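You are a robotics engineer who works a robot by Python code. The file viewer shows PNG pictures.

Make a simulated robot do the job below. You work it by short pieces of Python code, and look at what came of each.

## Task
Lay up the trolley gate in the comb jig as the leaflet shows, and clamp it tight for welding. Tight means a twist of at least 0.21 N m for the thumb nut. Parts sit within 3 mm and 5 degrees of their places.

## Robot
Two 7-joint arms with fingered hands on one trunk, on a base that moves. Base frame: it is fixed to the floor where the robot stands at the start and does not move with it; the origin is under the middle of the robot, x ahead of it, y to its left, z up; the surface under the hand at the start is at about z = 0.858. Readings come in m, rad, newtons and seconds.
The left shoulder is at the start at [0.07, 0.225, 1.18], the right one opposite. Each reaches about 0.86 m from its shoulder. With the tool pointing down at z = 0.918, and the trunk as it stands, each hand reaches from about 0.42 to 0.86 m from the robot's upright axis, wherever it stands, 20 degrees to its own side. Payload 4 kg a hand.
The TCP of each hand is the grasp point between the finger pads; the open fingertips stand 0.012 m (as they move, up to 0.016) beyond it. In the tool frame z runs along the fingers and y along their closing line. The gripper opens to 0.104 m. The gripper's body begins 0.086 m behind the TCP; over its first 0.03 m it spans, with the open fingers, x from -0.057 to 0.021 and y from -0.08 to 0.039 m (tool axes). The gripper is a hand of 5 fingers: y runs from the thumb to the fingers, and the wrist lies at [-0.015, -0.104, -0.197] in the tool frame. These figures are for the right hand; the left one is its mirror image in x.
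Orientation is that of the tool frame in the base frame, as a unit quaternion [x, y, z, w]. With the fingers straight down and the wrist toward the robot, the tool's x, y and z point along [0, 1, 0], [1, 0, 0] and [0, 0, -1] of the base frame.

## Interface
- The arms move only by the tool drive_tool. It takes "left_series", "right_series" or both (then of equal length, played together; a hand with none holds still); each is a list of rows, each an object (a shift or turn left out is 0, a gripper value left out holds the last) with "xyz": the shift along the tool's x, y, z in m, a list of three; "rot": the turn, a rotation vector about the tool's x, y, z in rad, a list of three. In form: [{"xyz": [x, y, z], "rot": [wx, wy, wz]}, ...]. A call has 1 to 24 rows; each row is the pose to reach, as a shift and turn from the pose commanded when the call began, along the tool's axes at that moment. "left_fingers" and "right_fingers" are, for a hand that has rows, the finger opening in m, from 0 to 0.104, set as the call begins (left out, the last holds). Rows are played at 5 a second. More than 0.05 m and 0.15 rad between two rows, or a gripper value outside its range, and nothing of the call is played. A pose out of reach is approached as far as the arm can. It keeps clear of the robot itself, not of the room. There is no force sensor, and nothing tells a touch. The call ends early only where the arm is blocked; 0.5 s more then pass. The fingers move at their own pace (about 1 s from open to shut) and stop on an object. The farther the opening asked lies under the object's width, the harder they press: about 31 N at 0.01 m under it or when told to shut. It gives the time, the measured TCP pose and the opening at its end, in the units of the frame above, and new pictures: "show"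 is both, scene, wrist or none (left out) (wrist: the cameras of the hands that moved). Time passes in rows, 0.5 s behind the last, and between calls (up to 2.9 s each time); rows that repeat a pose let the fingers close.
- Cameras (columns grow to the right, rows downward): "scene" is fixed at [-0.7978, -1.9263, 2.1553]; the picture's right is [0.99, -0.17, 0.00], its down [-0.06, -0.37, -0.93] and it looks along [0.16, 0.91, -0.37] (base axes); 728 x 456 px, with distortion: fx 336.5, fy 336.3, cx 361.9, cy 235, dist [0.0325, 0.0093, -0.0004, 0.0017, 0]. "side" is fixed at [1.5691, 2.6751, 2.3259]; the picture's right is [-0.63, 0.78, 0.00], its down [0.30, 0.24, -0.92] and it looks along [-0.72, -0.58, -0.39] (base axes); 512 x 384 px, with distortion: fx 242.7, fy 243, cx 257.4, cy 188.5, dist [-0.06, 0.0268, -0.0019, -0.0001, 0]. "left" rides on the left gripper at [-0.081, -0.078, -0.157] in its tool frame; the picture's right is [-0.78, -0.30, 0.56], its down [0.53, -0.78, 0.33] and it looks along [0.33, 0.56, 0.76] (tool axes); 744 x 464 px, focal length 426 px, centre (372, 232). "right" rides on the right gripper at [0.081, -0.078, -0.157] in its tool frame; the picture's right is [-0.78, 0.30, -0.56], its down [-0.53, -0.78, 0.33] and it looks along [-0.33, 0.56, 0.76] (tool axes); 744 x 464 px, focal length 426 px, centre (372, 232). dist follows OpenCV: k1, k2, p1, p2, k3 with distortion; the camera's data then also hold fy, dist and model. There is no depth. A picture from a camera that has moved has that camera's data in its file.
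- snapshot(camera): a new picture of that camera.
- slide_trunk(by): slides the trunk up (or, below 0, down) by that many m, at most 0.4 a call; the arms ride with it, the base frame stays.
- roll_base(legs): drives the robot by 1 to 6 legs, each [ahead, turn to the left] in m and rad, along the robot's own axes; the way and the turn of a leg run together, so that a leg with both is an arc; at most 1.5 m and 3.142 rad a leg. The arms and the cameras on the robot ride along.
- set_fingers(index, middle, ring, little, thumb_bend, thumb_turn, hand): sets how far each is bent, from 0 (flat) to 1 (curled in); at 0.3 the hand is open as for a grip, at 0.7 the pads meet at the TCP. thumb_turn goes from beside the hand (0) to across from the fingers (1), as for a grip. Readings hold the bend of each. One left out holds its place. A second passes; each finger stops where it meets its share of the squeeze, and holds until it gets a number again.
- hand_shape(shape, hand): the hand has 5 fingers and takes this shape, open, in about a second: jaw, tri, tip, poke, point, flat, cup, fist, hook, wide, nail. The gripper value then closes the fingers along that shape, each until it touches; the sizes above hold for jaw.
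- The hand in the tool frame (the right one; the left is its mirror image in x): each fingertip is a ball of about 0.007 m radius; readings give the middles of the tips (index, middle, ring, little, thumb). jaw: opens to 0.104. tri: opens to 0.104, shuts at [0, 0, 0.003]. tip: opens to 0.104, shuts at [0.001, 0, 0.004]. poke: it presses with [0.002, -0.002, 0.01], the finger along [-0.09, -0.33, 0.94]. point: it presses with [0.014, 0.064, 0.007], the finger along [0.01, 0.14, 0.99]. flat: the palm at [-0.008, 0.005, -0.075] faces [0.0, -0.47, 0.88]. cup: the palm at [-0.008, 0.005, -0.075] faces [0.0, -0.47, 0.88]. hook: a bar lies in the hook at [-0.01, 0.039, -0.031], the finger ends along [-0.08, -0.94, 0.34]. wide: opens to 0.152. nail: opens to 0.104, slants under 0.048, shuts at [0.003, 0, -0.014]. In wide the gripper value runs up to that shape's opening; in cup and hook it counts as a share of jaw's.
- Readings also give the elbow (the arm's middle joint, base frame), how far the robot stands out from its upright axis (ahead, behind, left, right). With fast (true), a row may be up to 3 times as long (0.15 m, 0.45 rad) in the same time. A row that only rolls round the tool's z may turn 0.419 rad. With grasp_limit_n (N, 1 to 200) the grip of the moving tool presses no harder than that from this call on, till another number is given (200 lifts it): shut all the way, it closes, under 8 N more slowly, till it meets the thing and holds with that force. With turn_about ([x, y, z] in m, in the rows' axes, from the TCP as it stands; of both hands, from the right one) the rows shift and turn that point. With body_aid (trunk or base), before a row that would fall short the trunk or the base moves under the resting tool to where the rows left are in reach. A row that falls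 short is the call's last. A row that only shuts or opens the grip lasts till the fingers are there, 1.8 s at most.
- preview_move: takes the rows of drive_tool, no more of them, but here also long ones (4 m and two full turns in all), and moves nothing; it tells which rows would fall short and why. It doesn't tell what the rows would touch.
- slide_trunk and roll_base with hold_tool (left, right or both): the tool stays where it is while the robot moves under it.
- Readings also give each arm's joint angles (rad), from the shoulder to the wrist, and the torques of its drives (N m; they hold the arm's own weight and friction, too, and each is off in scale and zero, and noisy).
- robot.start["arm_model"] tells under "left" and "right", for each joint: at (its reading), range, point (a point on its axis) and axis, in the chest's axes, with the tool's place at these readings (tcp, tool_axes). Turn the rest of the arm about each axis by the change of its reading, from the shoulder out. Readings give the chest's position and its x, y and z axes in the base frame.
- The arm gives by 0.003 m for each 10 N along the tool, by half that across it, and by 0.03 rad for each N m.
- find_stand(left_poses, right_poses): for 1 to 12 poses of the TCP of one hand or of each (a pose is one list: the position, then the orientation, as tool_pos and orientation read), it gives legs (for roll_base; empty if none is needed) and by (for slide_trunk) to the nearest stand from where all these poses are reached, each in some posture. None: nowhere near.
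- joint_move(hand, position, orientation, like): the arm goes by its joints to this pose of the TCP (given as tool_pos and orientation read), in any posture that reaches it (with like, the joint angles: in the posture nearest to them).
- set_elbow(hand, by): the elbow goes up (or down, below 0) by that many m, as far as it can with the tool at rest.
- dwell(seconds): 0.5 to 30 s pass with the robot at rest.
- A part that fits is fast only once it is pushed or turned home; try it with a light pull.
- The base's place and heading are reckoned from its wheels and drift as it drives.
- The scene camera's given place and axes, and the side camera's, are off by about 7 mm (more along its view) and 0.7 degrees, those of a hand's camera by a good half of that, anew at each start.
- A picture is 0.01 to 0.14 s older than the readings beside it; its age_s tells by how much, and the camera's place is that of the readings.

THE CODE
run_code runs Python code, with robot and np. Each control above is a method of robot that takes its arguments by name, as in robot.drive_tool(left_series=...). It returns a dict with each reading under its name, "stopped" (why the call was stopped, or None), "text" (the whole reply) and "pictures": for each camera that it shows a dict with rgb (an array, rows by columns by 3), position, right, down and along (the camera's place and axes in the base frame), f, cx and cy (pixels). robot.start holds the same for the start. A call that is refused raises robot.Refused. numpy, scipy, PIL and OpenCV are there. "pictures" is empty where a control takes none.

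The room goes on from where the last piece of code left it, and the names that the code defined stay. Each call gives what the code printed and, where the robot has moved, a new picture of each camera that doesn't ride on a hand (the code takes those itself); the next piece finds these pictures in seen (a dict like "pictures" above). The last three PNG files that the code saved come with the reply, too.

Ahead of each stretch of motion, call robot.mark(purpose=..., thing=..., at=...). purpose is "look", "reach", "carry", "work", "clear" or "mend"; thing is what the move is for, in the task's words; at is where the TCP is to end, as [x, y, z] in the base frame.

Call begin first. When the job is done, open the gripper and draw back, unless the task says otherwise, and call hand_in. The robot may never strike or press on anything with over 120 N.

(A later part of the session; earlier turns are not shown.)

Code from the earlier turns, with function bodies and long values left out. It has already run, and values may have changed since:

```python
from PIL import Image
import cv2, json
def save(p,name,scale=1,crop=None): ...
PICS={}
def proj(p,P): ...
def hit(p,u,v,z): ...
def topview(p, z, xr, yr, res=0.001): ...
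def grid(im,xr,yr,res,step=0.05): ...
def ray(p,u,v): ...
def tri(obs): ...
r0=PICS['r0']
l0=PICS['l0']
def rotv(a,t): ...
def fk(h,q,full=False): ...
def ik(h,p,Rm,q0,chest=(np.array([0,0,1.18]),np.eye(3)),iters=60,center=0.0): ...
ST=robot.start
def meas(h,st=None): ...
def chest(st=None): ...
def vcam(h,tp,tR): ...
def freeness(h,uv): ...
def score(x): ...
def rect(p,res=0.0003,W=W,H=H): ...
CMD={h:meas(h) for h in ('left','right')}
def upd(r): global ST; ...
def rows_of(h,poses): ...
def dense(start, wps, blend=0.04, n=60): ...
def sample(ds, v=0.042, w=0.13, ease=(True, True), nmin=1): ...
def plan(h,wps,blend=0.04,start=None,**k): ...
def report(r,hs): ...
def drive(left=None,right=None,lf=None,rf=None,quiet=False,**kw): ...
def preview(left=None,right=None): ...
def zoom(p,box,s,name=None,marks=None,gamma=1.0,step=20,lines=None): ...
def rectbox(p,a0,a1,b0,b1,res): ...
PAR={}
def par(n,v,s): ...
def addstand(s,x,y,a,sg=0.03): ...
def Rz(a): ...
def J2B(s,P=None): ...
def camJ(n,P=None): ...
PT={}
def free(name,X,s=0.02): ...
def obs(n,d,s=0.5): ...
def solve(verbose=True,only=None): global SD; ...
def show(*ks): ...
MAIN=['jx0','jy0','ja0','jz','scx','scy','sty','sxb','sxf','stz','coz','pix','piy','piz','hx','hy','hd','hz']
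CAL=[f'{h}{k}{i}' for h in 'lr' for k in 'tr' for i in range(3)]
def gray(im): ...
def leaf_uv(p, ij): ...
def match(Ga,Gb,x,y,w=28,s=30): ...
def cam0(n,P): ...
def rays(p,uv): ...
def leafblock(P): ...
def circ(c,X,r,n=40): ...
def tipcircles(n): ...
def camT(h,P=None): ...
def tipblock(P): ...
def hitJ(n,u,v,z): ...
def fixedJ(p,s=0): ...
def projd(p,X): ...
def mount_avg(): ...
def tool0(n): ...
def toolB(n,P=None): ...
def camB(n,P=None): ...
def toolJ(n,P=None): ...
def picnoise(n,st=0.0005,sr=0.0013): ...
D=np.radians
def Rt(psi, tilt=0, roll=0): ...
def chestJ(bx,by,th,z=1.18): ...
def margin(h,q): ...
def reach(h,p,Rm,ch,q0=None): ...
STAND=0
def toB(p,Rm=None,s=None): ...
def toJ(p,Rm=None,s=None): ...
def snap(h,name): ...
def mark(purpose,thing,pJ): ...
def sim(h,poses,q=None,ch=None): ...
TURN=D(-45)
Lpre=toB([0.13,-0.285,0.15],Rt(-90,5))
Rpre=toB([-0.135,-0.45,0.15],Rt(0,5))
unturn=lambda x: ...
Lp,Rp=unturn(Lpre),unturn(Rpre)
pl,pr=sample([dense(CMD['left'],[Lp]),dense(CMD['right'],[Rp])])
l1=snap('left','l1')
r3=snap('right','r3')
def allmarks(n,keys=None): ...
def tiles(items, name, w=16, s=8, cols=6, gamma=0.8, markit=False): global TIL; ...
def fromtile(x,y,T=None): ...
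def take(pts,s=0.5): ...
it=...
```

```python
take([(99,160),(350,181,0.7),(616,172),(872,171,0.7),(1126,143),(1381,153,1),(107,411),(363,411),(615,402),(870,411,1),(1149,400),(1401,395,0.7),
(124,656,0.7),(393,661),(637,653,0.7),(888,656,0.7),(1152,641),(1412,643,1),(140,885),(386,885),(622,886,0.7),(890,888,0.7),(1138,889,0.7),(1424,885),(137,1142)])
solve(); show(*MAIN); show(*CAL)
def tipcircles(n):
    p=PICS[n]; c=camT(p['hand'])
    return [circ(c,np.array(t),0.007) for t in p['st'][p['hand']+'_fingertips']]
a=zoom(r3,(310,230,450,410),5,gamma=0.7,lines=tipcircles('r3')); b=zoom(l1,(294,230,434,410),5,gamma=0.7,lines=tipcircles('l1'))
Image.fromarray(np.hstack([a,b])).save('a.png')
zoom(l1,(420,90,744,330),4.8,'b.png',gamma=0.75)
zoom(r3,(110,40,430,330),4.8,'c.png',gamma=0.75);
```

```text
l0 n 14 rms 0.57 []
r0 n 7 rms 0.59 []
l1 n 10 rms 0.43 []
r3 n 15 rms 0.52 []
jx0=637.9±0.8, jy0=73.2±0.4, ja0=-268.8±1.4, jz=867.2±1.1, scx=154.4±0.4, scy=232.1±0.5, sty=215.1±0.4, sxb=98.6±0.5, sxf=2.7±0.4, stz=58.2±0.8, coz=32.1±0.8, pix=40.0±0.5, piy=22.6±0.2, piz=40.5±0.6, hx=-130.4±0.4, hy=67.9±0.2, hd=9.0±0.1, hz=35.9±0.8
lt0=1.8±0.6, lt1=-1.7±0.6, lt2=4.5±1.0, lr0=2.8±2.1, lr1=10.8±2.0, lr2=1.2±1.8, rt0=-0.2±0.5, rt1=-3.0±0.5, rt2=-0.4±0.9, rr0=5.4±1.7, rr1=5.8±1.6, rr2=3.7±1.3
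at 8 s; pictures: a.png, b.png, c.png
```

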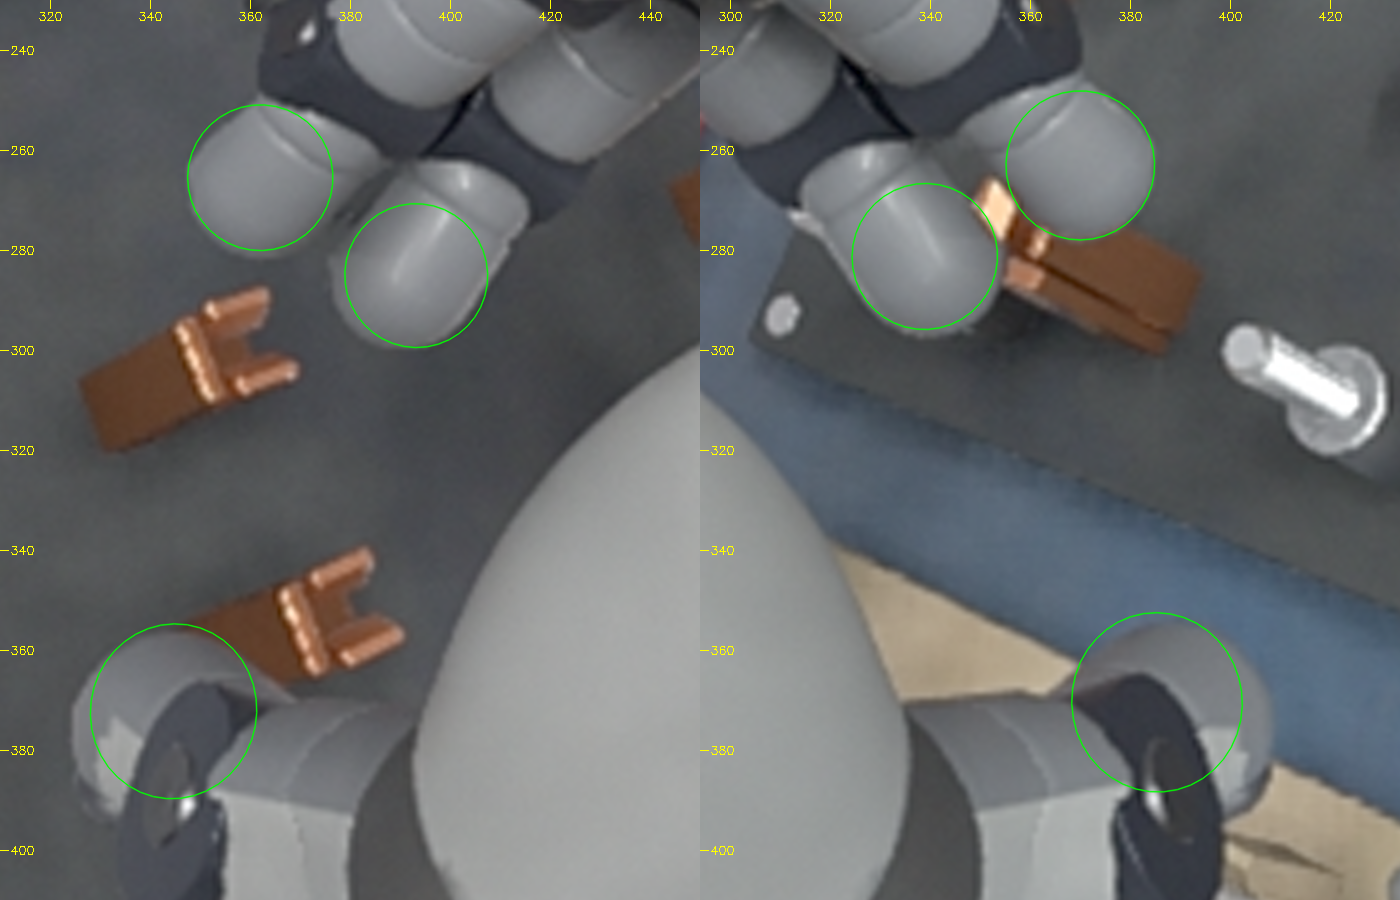

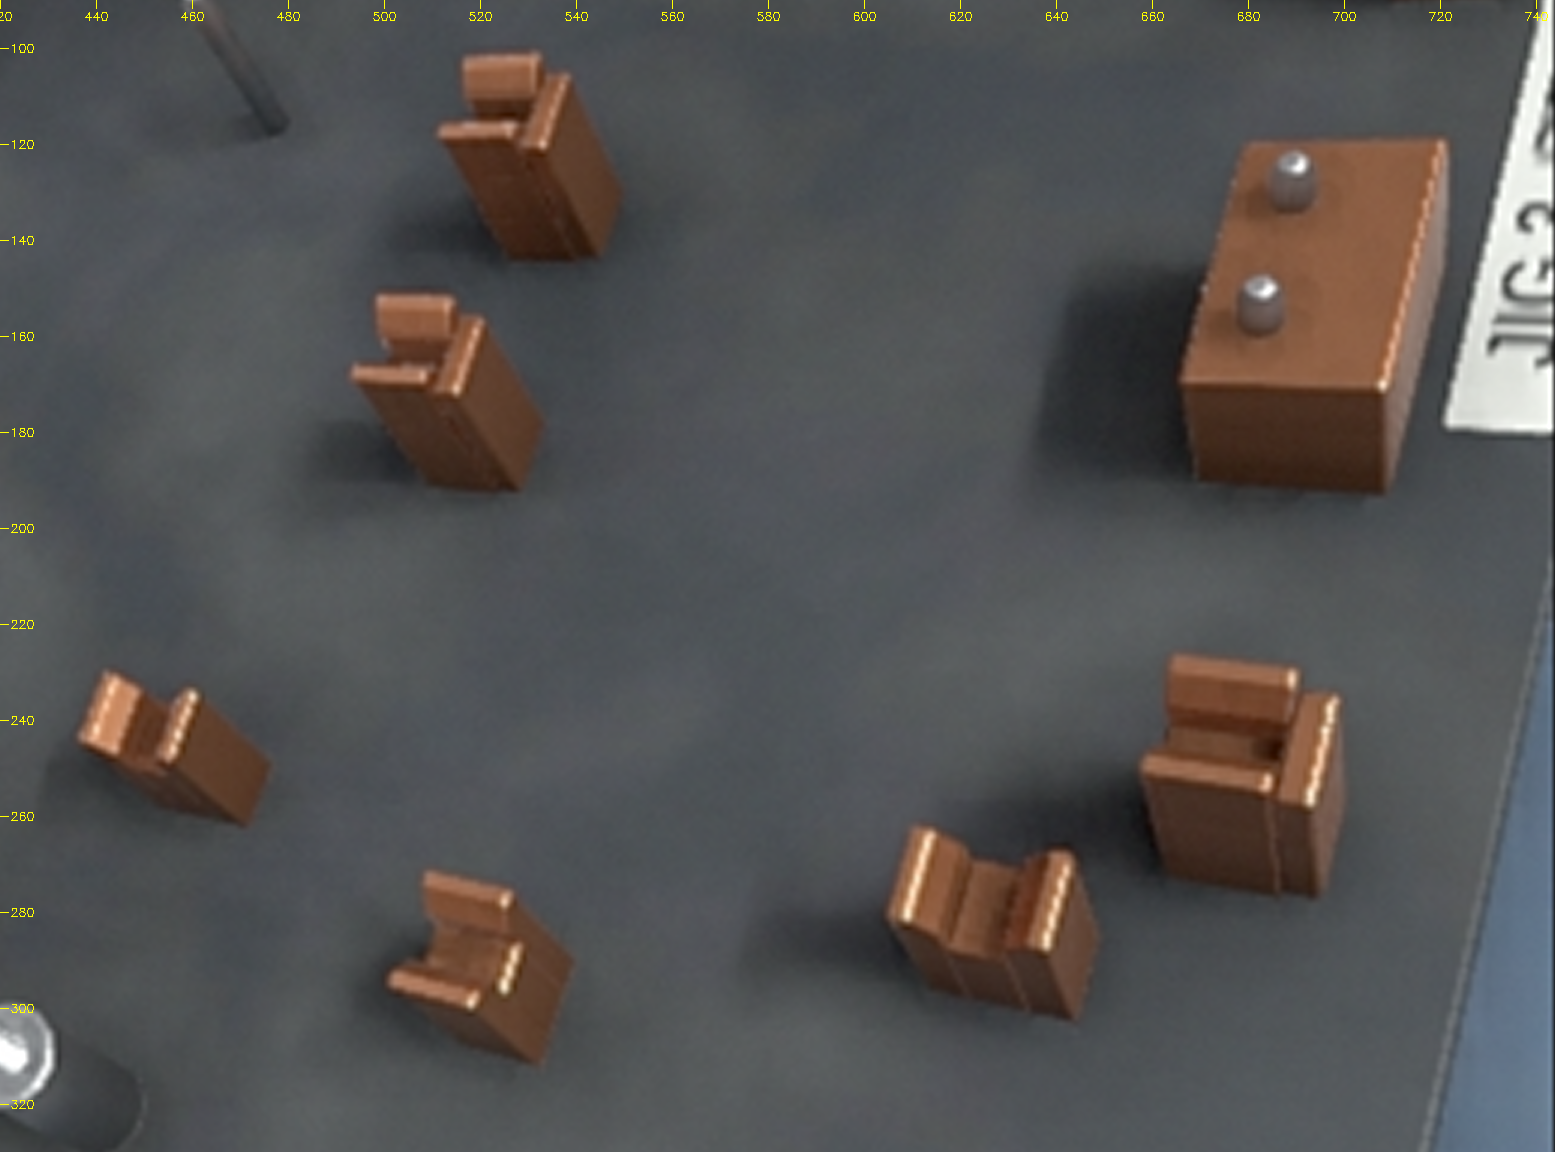

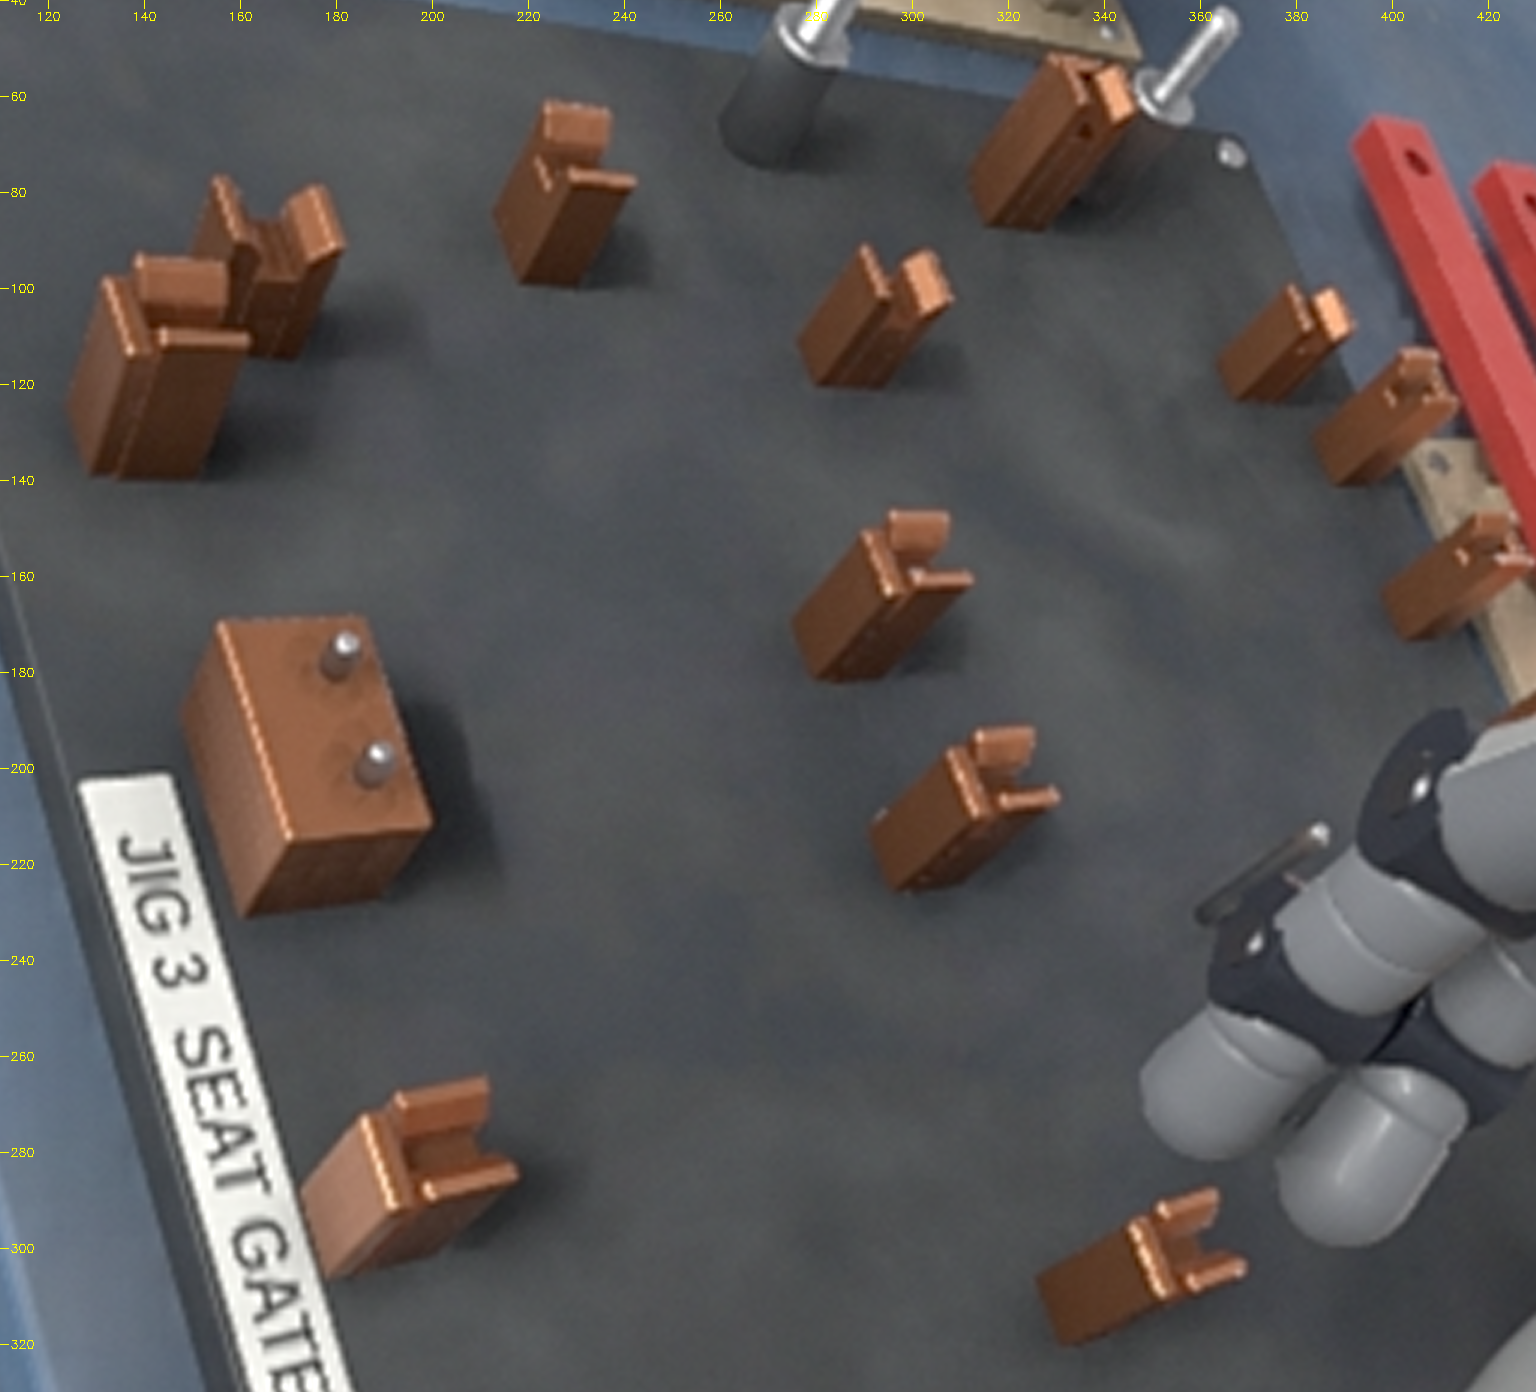

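```python
def triJ(*ob):
    A=np.zeros((3,3)); b=np.zeros(3); cs=[]
    for n,uv in ob:
        c=camJ(n); d=rays(c,np.array(uv,float)); d/=np.linalg.norm(d); M=np.eye(3)-np.outer(d,d); A+=M; b+=M@c['position']; cs.append((M,c['position']))
    X=np.linalg.solve(A,b); return np.r_[X*1000,max(np.linalg.norm(M@(X-c)) for M,c in cs)*1000].round(1)
fb=lambda x,y:('l1',(420+x/4.8,90+y/4.8)); fc=lambda x,y:('r3',(110+x/4.8,40+y/4.8))
for nm,prs in dict(
 frameF=[((903,915),(320,190)),((925,835),(340,247)),((1045,940),(222,180)),((1066,858),(245,242)),((968,862),(295,280)),((1025,868),(258,280))],
 side=[((430,878),(632,181)),((510,895),(572,177)),((393,978),(607,113)),((472,995),(547,105)),((508,968),(546,177))],
 cross=[((86,738),(932,254)),((112,676),(950,298)),((168,755),(866,248)),((191,693),(886,292))],
 long1=[((1175,660),(246,340)),((1293,673),(163,336)),((1148,765),(222,263)),((1268,780),(142,259)),((1330,700),(133,349)),((1308,800),(110,282))],
 short2=[((380,298),(969,578)),((451,300),(916,577)),((355,372),(945,515)),((427,375),(893,514)),((479,320),(893,592)),((455,390),(868,534))],
 short3=[((467,61),(1055,794)),((538,57),(1005,799)),((443,130),(1030,731)),((515,129),(980,735)),((564,78),(979,814)),((538,146),(953,752))],
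 block=[((1243,143),(430,822)),((1441,143),(289,835)),((1183,382),(362,617)),((1384,385),(225,625))]).items():
    print(nm)
    for a,b in prs: print('  ',triJ(fb(*a),fc(*b)))
fa=lambda x,y:('l0',(350+x/6,y/6))
print('back frame fork',triJ(fa(371,497),fc(1335,290)),triJ(fa(421,472),fc(1351,323)),triJ(fa(380,553),fc(1294,287)),triJ(fa(428,526),fc(1310,320)))
print('rod fork',triJ(fa(187,754),fc(1116,70)),triJ(fa(231,740),fc(1133,104)),triJ(fa(236,800),fc(1083,100)))
print('comb1',triJ(fa(440,372),fc(1432,352)),triJ(fa(497,343),fc(1456,398)),triJ(fa(493,416),fc(1390,396)))
print('bar holes',triJ(fa(142,409),fc(1420,162)),triJ(fa(153,257),('r3',(429.5,83))))
zoom(l0,(400,10,520,110),10,'a.png',gamma=0.75,step=10); zoom(r0,(10,50,210,270),6,'b.png',gamma=0.75);
```

```text
frameF
   [-110.   163.6   30.8    0.4]
   [-109.8  152.8   30.4    0.5]
   [-125.3  163.2   31.4    0.3]
   [-124.7  152.3   30.3    0.6]
   [-113.9  152.6   21.5    0.3]
   [-120.   151.9   21.6    0.2]
side
   [-51.7 172.5  31.    0.2]
   [-63.2 172.2  30.6   0.1]
   [-51.5 187.8  31.    0.1]
   [-63.2 187.4  31.5   0.1]
   [-62.3 180.1  20.9   0.2]
cross
   [ 10.9 162.5  30.8   0.4]
   [ 10.2 151.4  31.3   0.5]
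   [ -4.8 162.5  30.7   0.2]
   [ -4.8 151.8  31.1   0.4]
long1
   [-131.8  128.5   37.4    0.1]
   [-143.2  128.4   37.5    0.1]
   [-131.8  142.    37.8    0.1]
   [-143.1  141.7   37.8    0.2]
   [-146.4  129.1   33.     0.1]
   [-146.6  141.3   32.5    0.1]
short2
   [-16.7  83.4  37.4   0.1]
   [-28.8  83.6  37.9   0. ]
   [-16.8  96.8  37.5   0.1]
   [-28.8  96.8  37.9   0.3]
   [-31.2  83.7  32.6   0.3]
   [-31.3  96.1  32.3   0.1]
short3
   [-16.8  38.6  37.4   0.1]
   [-28.5  38.7  37.8   0.2]
   [-16.6  51.6  37.1   0. ]
   [-28.3  51.7  37.2   0.4]
   [-31.   38.7  32.3   0.3]
   [-30.7  51.4  31.8   0. ]
block
   [-123.4   50.7   27.9    0.1]
   [-143.6   51.1   27.8    0. ]
   [-123.6   86.    27.3    0.1]
   [-143.7   85.4   27.8    0.2]
back frame fork [131.4 164.   30.1   0.1] [124.8 150.1  35.5   0.2] [117.  164.3  29.3   0.8] [112.  151.2  34.    0.3]
rod fork [ 74.8 208.9  43.2   1. ] [ 71.6 197.2  45.5   0.2] [ 60.4 199.7  41.6   0.3]
comb1 [145.1 140.8  38.7   0. ] [144.4 127.2  39.3   0.6] [136.4 134.7  28.6   0.3]
bar holes [211.2 224.   15.9   0.4] [262.9 217.7  12.3   0.1]
at 8 s; pictures: a.png, b.png
```

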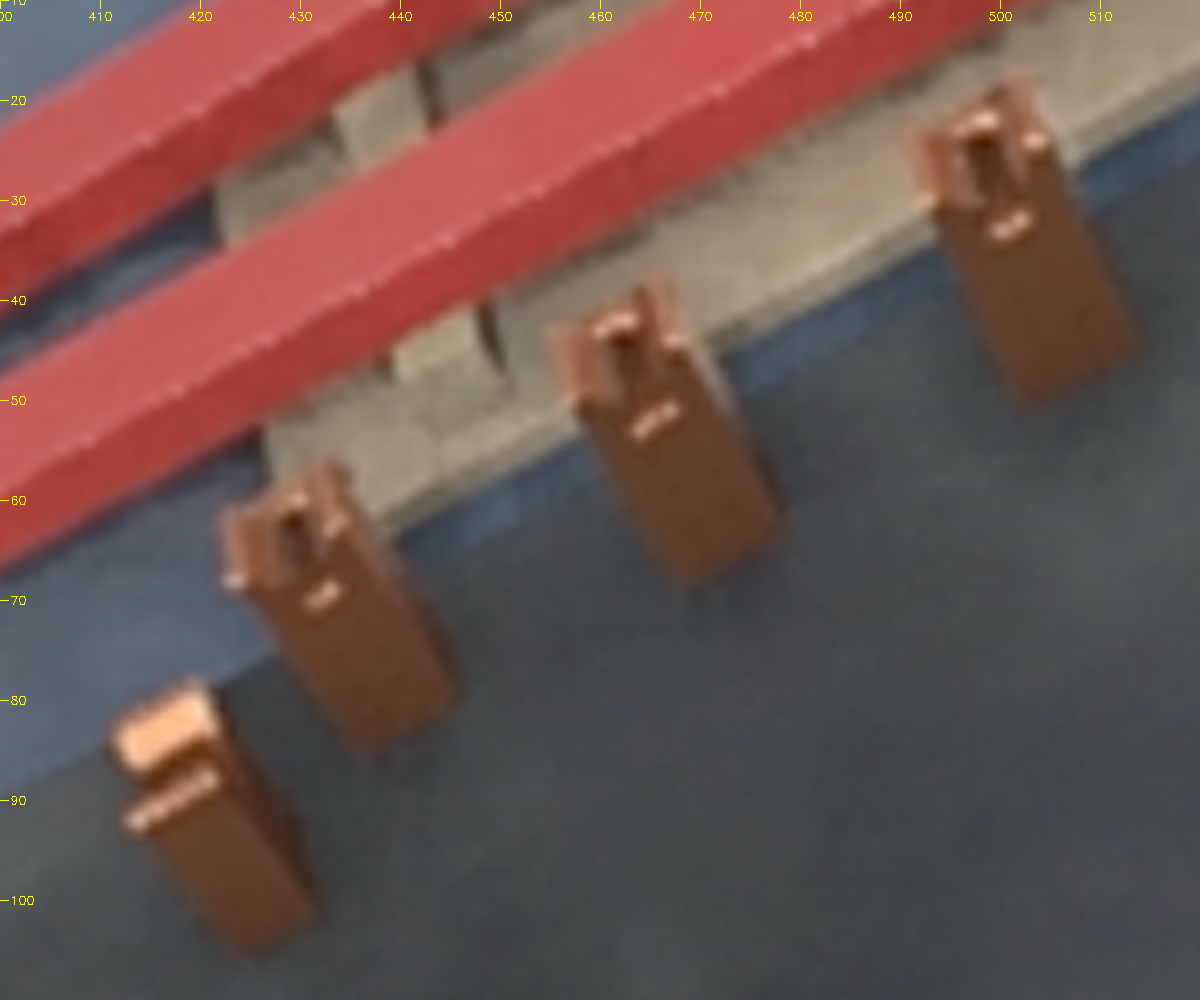

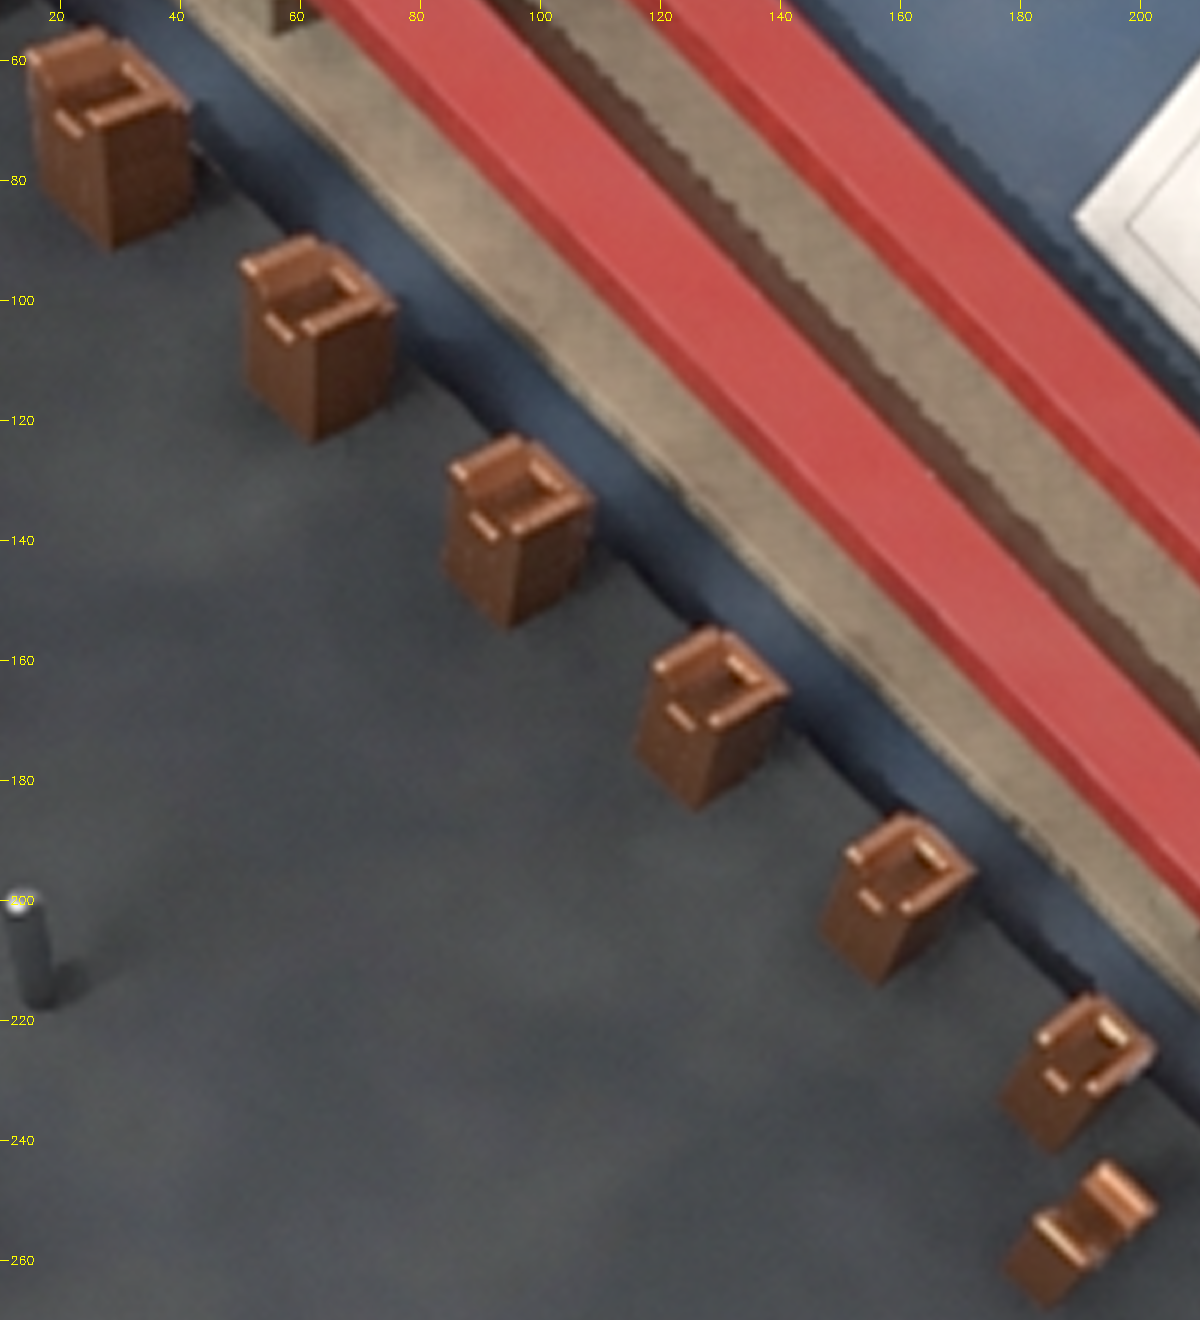

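```python
def base_pose(st=None): return np.array((st or ST)['robot x, y, heading'])
def roll(legs,**kw):
    global STAND
    b0=base_pose(); r=upd(robot.roll_base(legs=[[float(a),float(b)] for a,b in legs],**kw)); b1=base_pose()
    dR=Rz(b1[2]-b0[2])
    for h in CMD:
        p,Rm=CMD[h]; CMD[h]=(np.r_[b1[:2],0]+dR@(p-np.r_[b0[:2],0]),dR@Rm)
    s=STAND; STAND+=1
    addstand(STAND,PAR[f'jx{s}'],PAR[f'jy{s}'],PAR[f'ja{s}'])
    print('base',b0,'->',b1,'stopped',r['stopped'],r['chest position']); report(r,CMD)
    return r
roll([(0,TURN)])
l2=snap('left','l2'); r4=snap('right','r4')
for n,f in (('l2','a.png'),('r4','b.png')): zoom(PICS[n],(0,0,744,464),2.1,f,marks=list(allmarks(n).values()),gamma=0.8,step=50)
```

```text
base [-0.0029 -0.0027  0.001 ] -> [-0.0014  0.0004 -0.789 ] stopped None [-0.0008, -0.0005, 1.1778]
left t 11.2 pos [ 0.6836 -0.2375  1.0217] err mm [-2.3  1.8  1.4] rot err [-0.003  0.003  0.   ] gap 0.0362 q [1.185, 0.71, -0.611, 1.056, 1.522, -1.531, -0.876] stopped None
right t 11.2 pos [ 0.3827 -0.3275  1.0217] err mm [-3.6 -0.2  1.4] rot err [0.002 0.    0.006] gap 0.0358 q [1.114, 0.26, -0.974, 1.97, 0.702, -1.656, 0.768] stopped None
at 11 s; pictures: scene, side, a.png, b.png
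```

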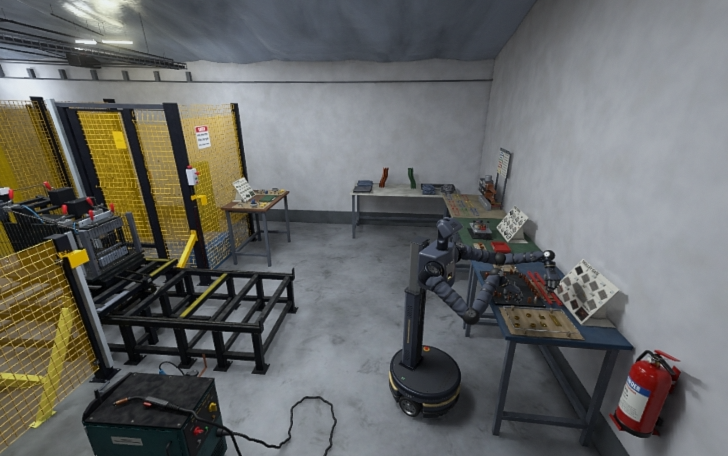

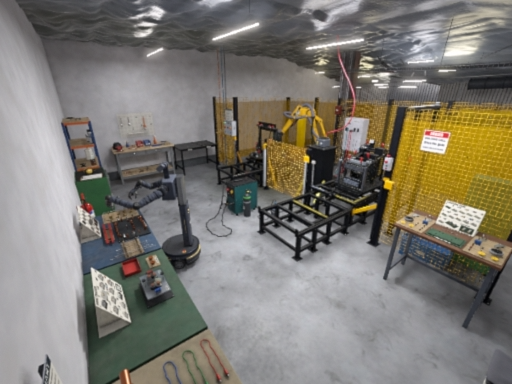

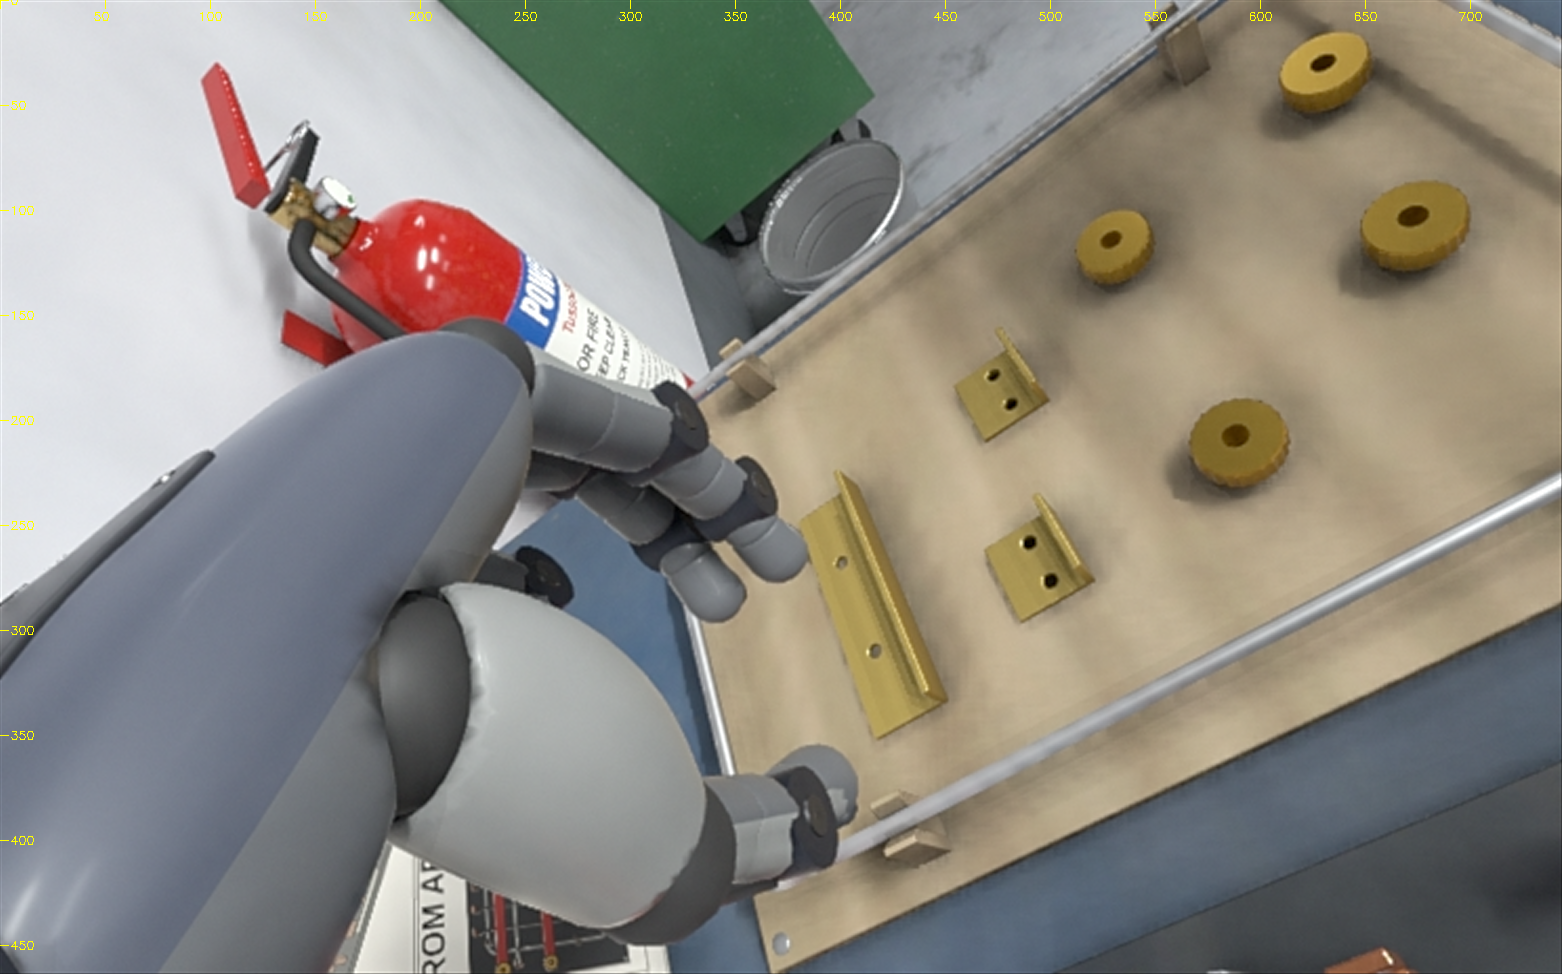

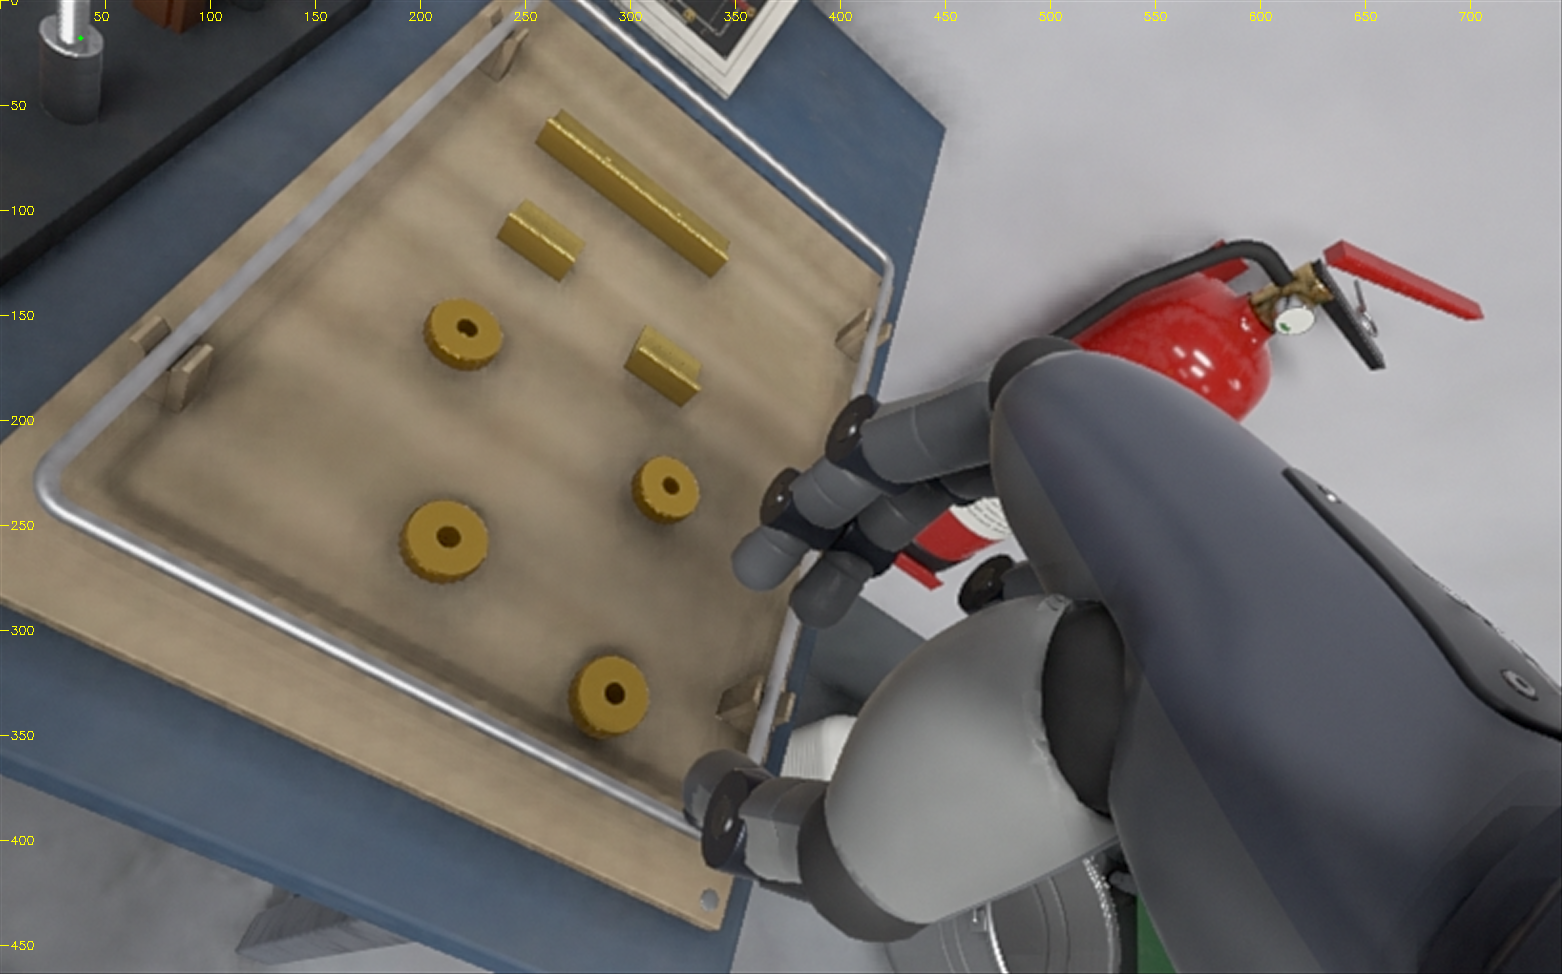

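```python
it=[('l2','bscrBL',(372,449)),('r0','bscrBL',(318,269)),('l2','plL',(416.5,310)),('l2','plR',(400.5,268)),('r0','plL',(330,353)),('r0','plR',(353.5,375.5)),
('l2','t1L',(500.5,276.5)),('l2','t1R',(490,258)),('r0','t1L',(288.5,396)),('r0','t1R',(299,405.5)),('l2','t2L',(481.5,192.5)),('l2','t2R',(473,178.5)),
('l2','n1',(588.5,207.5)),('l2','n2',(529,114)),('l2','n3',(673,103)),('l2','n4',(630,30)),('r4','n1',(222.5,156)),('r4','n2',(319.5,231.5)),('r4','n3',(213.5,255.5)),('r4','n4',(292.5,330)),
('r0','n1',(252,455)),('r4','colFR',(35,18)),('r4','bscrFR',(338,428))]
tiles(it,'a.png')
```

```text
at 11 s; pictures: a.png
```

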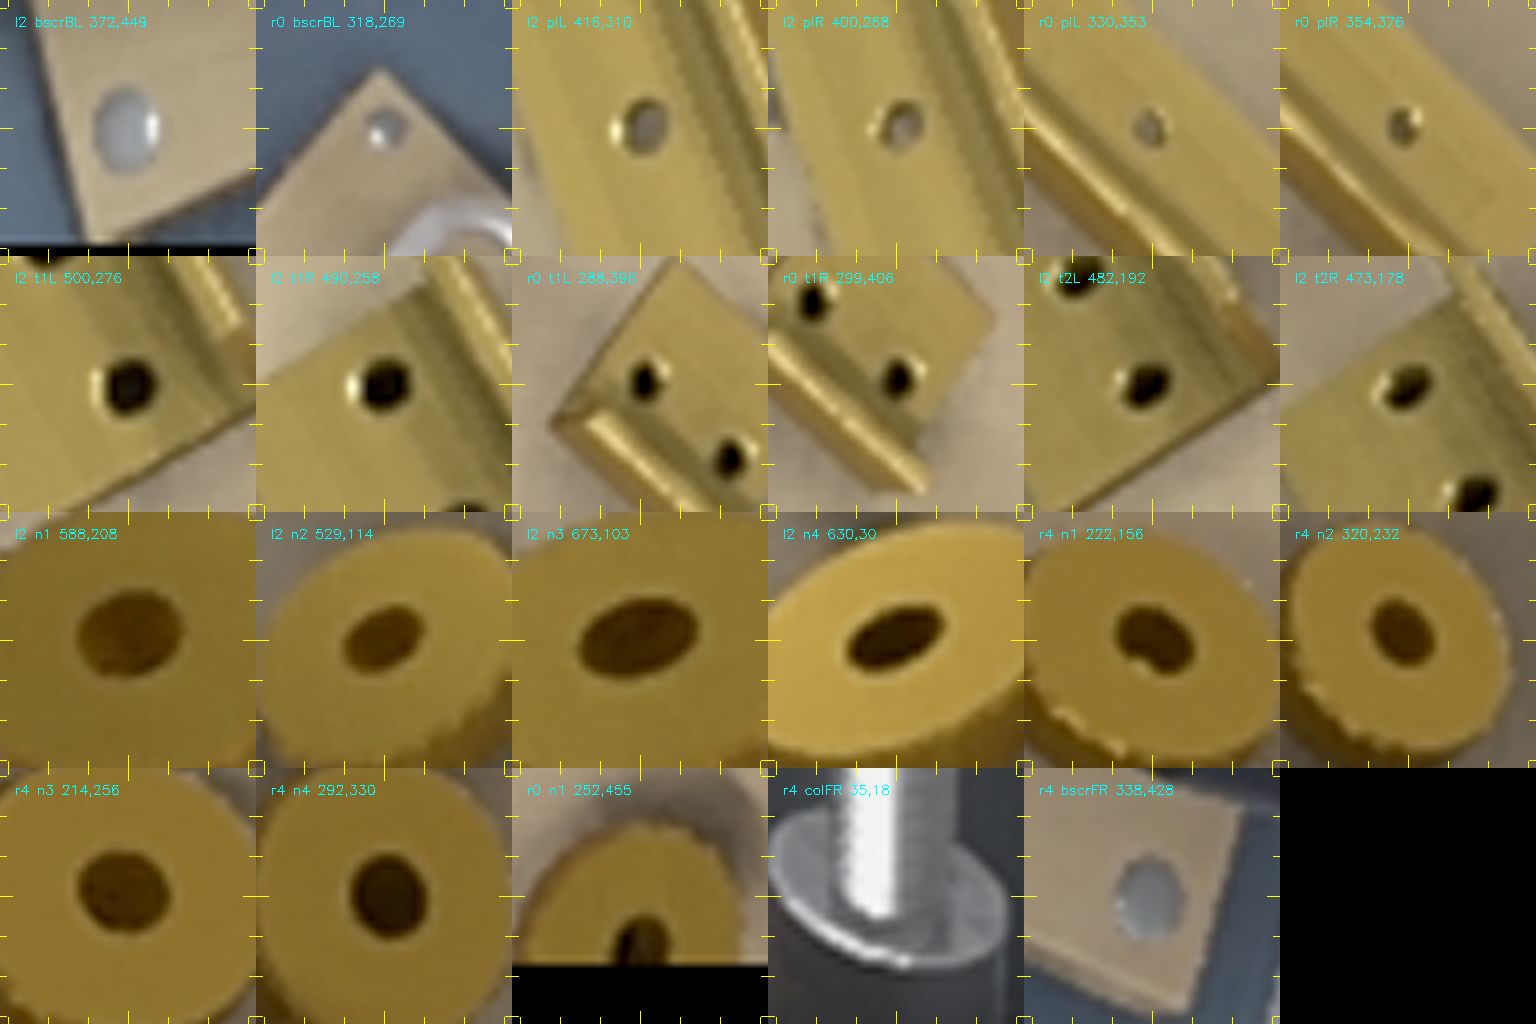

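```python
par('bz',-0.006,0.01); par('plz',-0.004,0.01); par('nz',0.006,0.02)
def freexy(name,xy,zname,s=0.03):
    par(name+'.0',float(xy[0]),s); par(name+'.1',float(xy[1]),s)
    PT[name]=lambda P,name=name:(P[name+'.0'],P[name+'.1'],P[zname])
for n,k,uv in it:
    if k in PT: continue
    zn='bz' if k.startswith('bscr') else 'nz' if k[0]=='n' else 'plz'
    freexy(k,hitJ(n,*uv,PAR[zn])[:2],zn)
take([(127,130),(384,127),(641,127),(898,126),(1151,128),(1407,126),(126,386),(381,384),(648,383),(901,378),(1145,385),(1405,386),(130,635),(384,639),(639,637),(895,637),(1155,640),(1403,633),(124,891),(389,896),(642,945,0.7),(887,886,0.7),(1149,898)])
solve(); show(*MAIN); show(*CAL); show('jx1','jy1','ja1','bz','plz','nz')
for k in ('bscrBL','plL','plR','t1L','t1R','t2L','t2R','n1','n2','n3','n4','bscrFR'): print(k,np.array(PT[k](PAR))*1000)
# wire centre line finder
def findline(n,A,B,halfw=9,m=25,dia=0.006,mask=None):
    """A,B: 3D ends (jig axes) of the expected wire; returns measured centre pixels (edge pair of greyish wire)"""
    c=camJ(n); im=np.asarray(PICS[n]['rgb']).astype(np.float32); out=[]
    for t in np.linspace(0,1,m):
        X=A+(B-A)*t; uv=proj(c,X); d=proj(c,X+(B-A)*1e-3)-uv; d/=np.linalg.norm(d); nn=np.array([-d[1],d[0]])
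        if not(8<uv[0]<736 and 8<uv[1]<456) or (X-c['position'])@c['along']<0.03: continue
        if mask is not None and not mask(uv): continue
        ax=(B-A)/np.linalg.norm(B-A); side=np.cross(ax,X-c['position']); side/=np.linalg.norm(side)
        wpx=abs((proj(c,X+side*dia/2)-proj(c,X-side*dia/2))@nn)
        s=np.arange(-halfw-wpx,halfw+wpx,0.2); al=np.arange(-3,3.1,1)
        P_=(uv+s[:,None,None]*nn+al[None,:,None]*d).astype(np.float32)
        pr=cv2.remap(im,P_[...,0],P_[...,1],cv2.INTER_LINEAR,borderMode=cv2.BORDER_REPLICATE).mean(1)
        g=np.linalg.norm(np.gradient(cv2.GaussianBlur(pr,(1,0),sigmaX=0.01,sigmaY=2),axis=0),axis=1)
        k=int(round(wpx/0.2)); sc=np.sqrt(g[:-k]*g[k:]); i=np.argmax(sc)
        out.append(uv+nn*(s[i]+k*0.1))
    return np.array(out)
zs=0.019
a=topview(camJ('r4'),zs,(-0.18,0.28),(-0.57,-0.25),0.0005); b=topview(camJ('l2'),zs,(-0.18,0.28),(-0.57,-0.25),0.0005)
Image.fromarray(np.hstack([grid(a,(-0.18,0.28),(-0.57,-0.25),0.0005),grid(b,(-0.18,0.28),(-0.57,-0.25),0.0005)])).save('a.png')
```

```text
l0 n 14 rms 0.57 []
r0 n 13 rms 0.47 []
l1 n 10 rms 0.43 []
r3 n 15 rms 0.52 []
l2 n 11 rms 0.15 []
r4 n 6 rms 0.11 []
jx0=638.0±0.7, jy0=73.1±0.4, ja0=-268.9±1.4, jz=867.1±1.1, scx=154.5±0.4, scy=232.1±0.4, sty=215.1±0.4, sxb=98.6±0.5, sxf=2.7±0.4, stz=58.2±0.8, coz=32.1±0.8, pix=39.9±0.4, piy=22.6±0.2, piz=40.6±0.6, hx=-130.4±0.4, hy=67.9±0.2, hd=9.0±0.1, hz=35.9±0.7
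lt0=1.8±0.6, lt1=-1.6±0.6, lt2=4.7±0.9, lr0=3.0±2.0, lr1=11.1±1.9, lr2=1.2±1.6, rt0=-0.2±0.5, rt1=-3.0±0.5, rt2=-0.3±0.9, rr0=5.5±1.6, rr1=6.1±1.5, rr2=3.9±1.2
jx1=637.5±1.9, jy1=75.2±0.9, ja1=-266.2±5.0, bz=-4.0±8.1, plz=-6.8±2.9, nz=6.5±1.1
bscrBL [ 242.1787 -282.0962   -4.0477]
plL [ 167.4229 -367.586    -6.7746]
plR [ 167.5992 -413.0332   -6.7746]
t1L [  92.2237 -355.8655   -6.7746]
t1R [  92.375  -373.9456   -6.7746]
t2L [  71.1589 -433.9842   -6.7746]
t2R [  71.1575 -452.3475   -6.7746]
n1 [  13.3382 -360.7489    6.5132]
n2 [   2.9501 -464.996     6.5132]
n3 [ -70.8727 -396.7415    6.5132]
n4 [ -92.5549 -476.6668    6.5132]
bscrFR [-140.8903 -544.7103   -4.0477]
at 11 s; pictures: a.png
```

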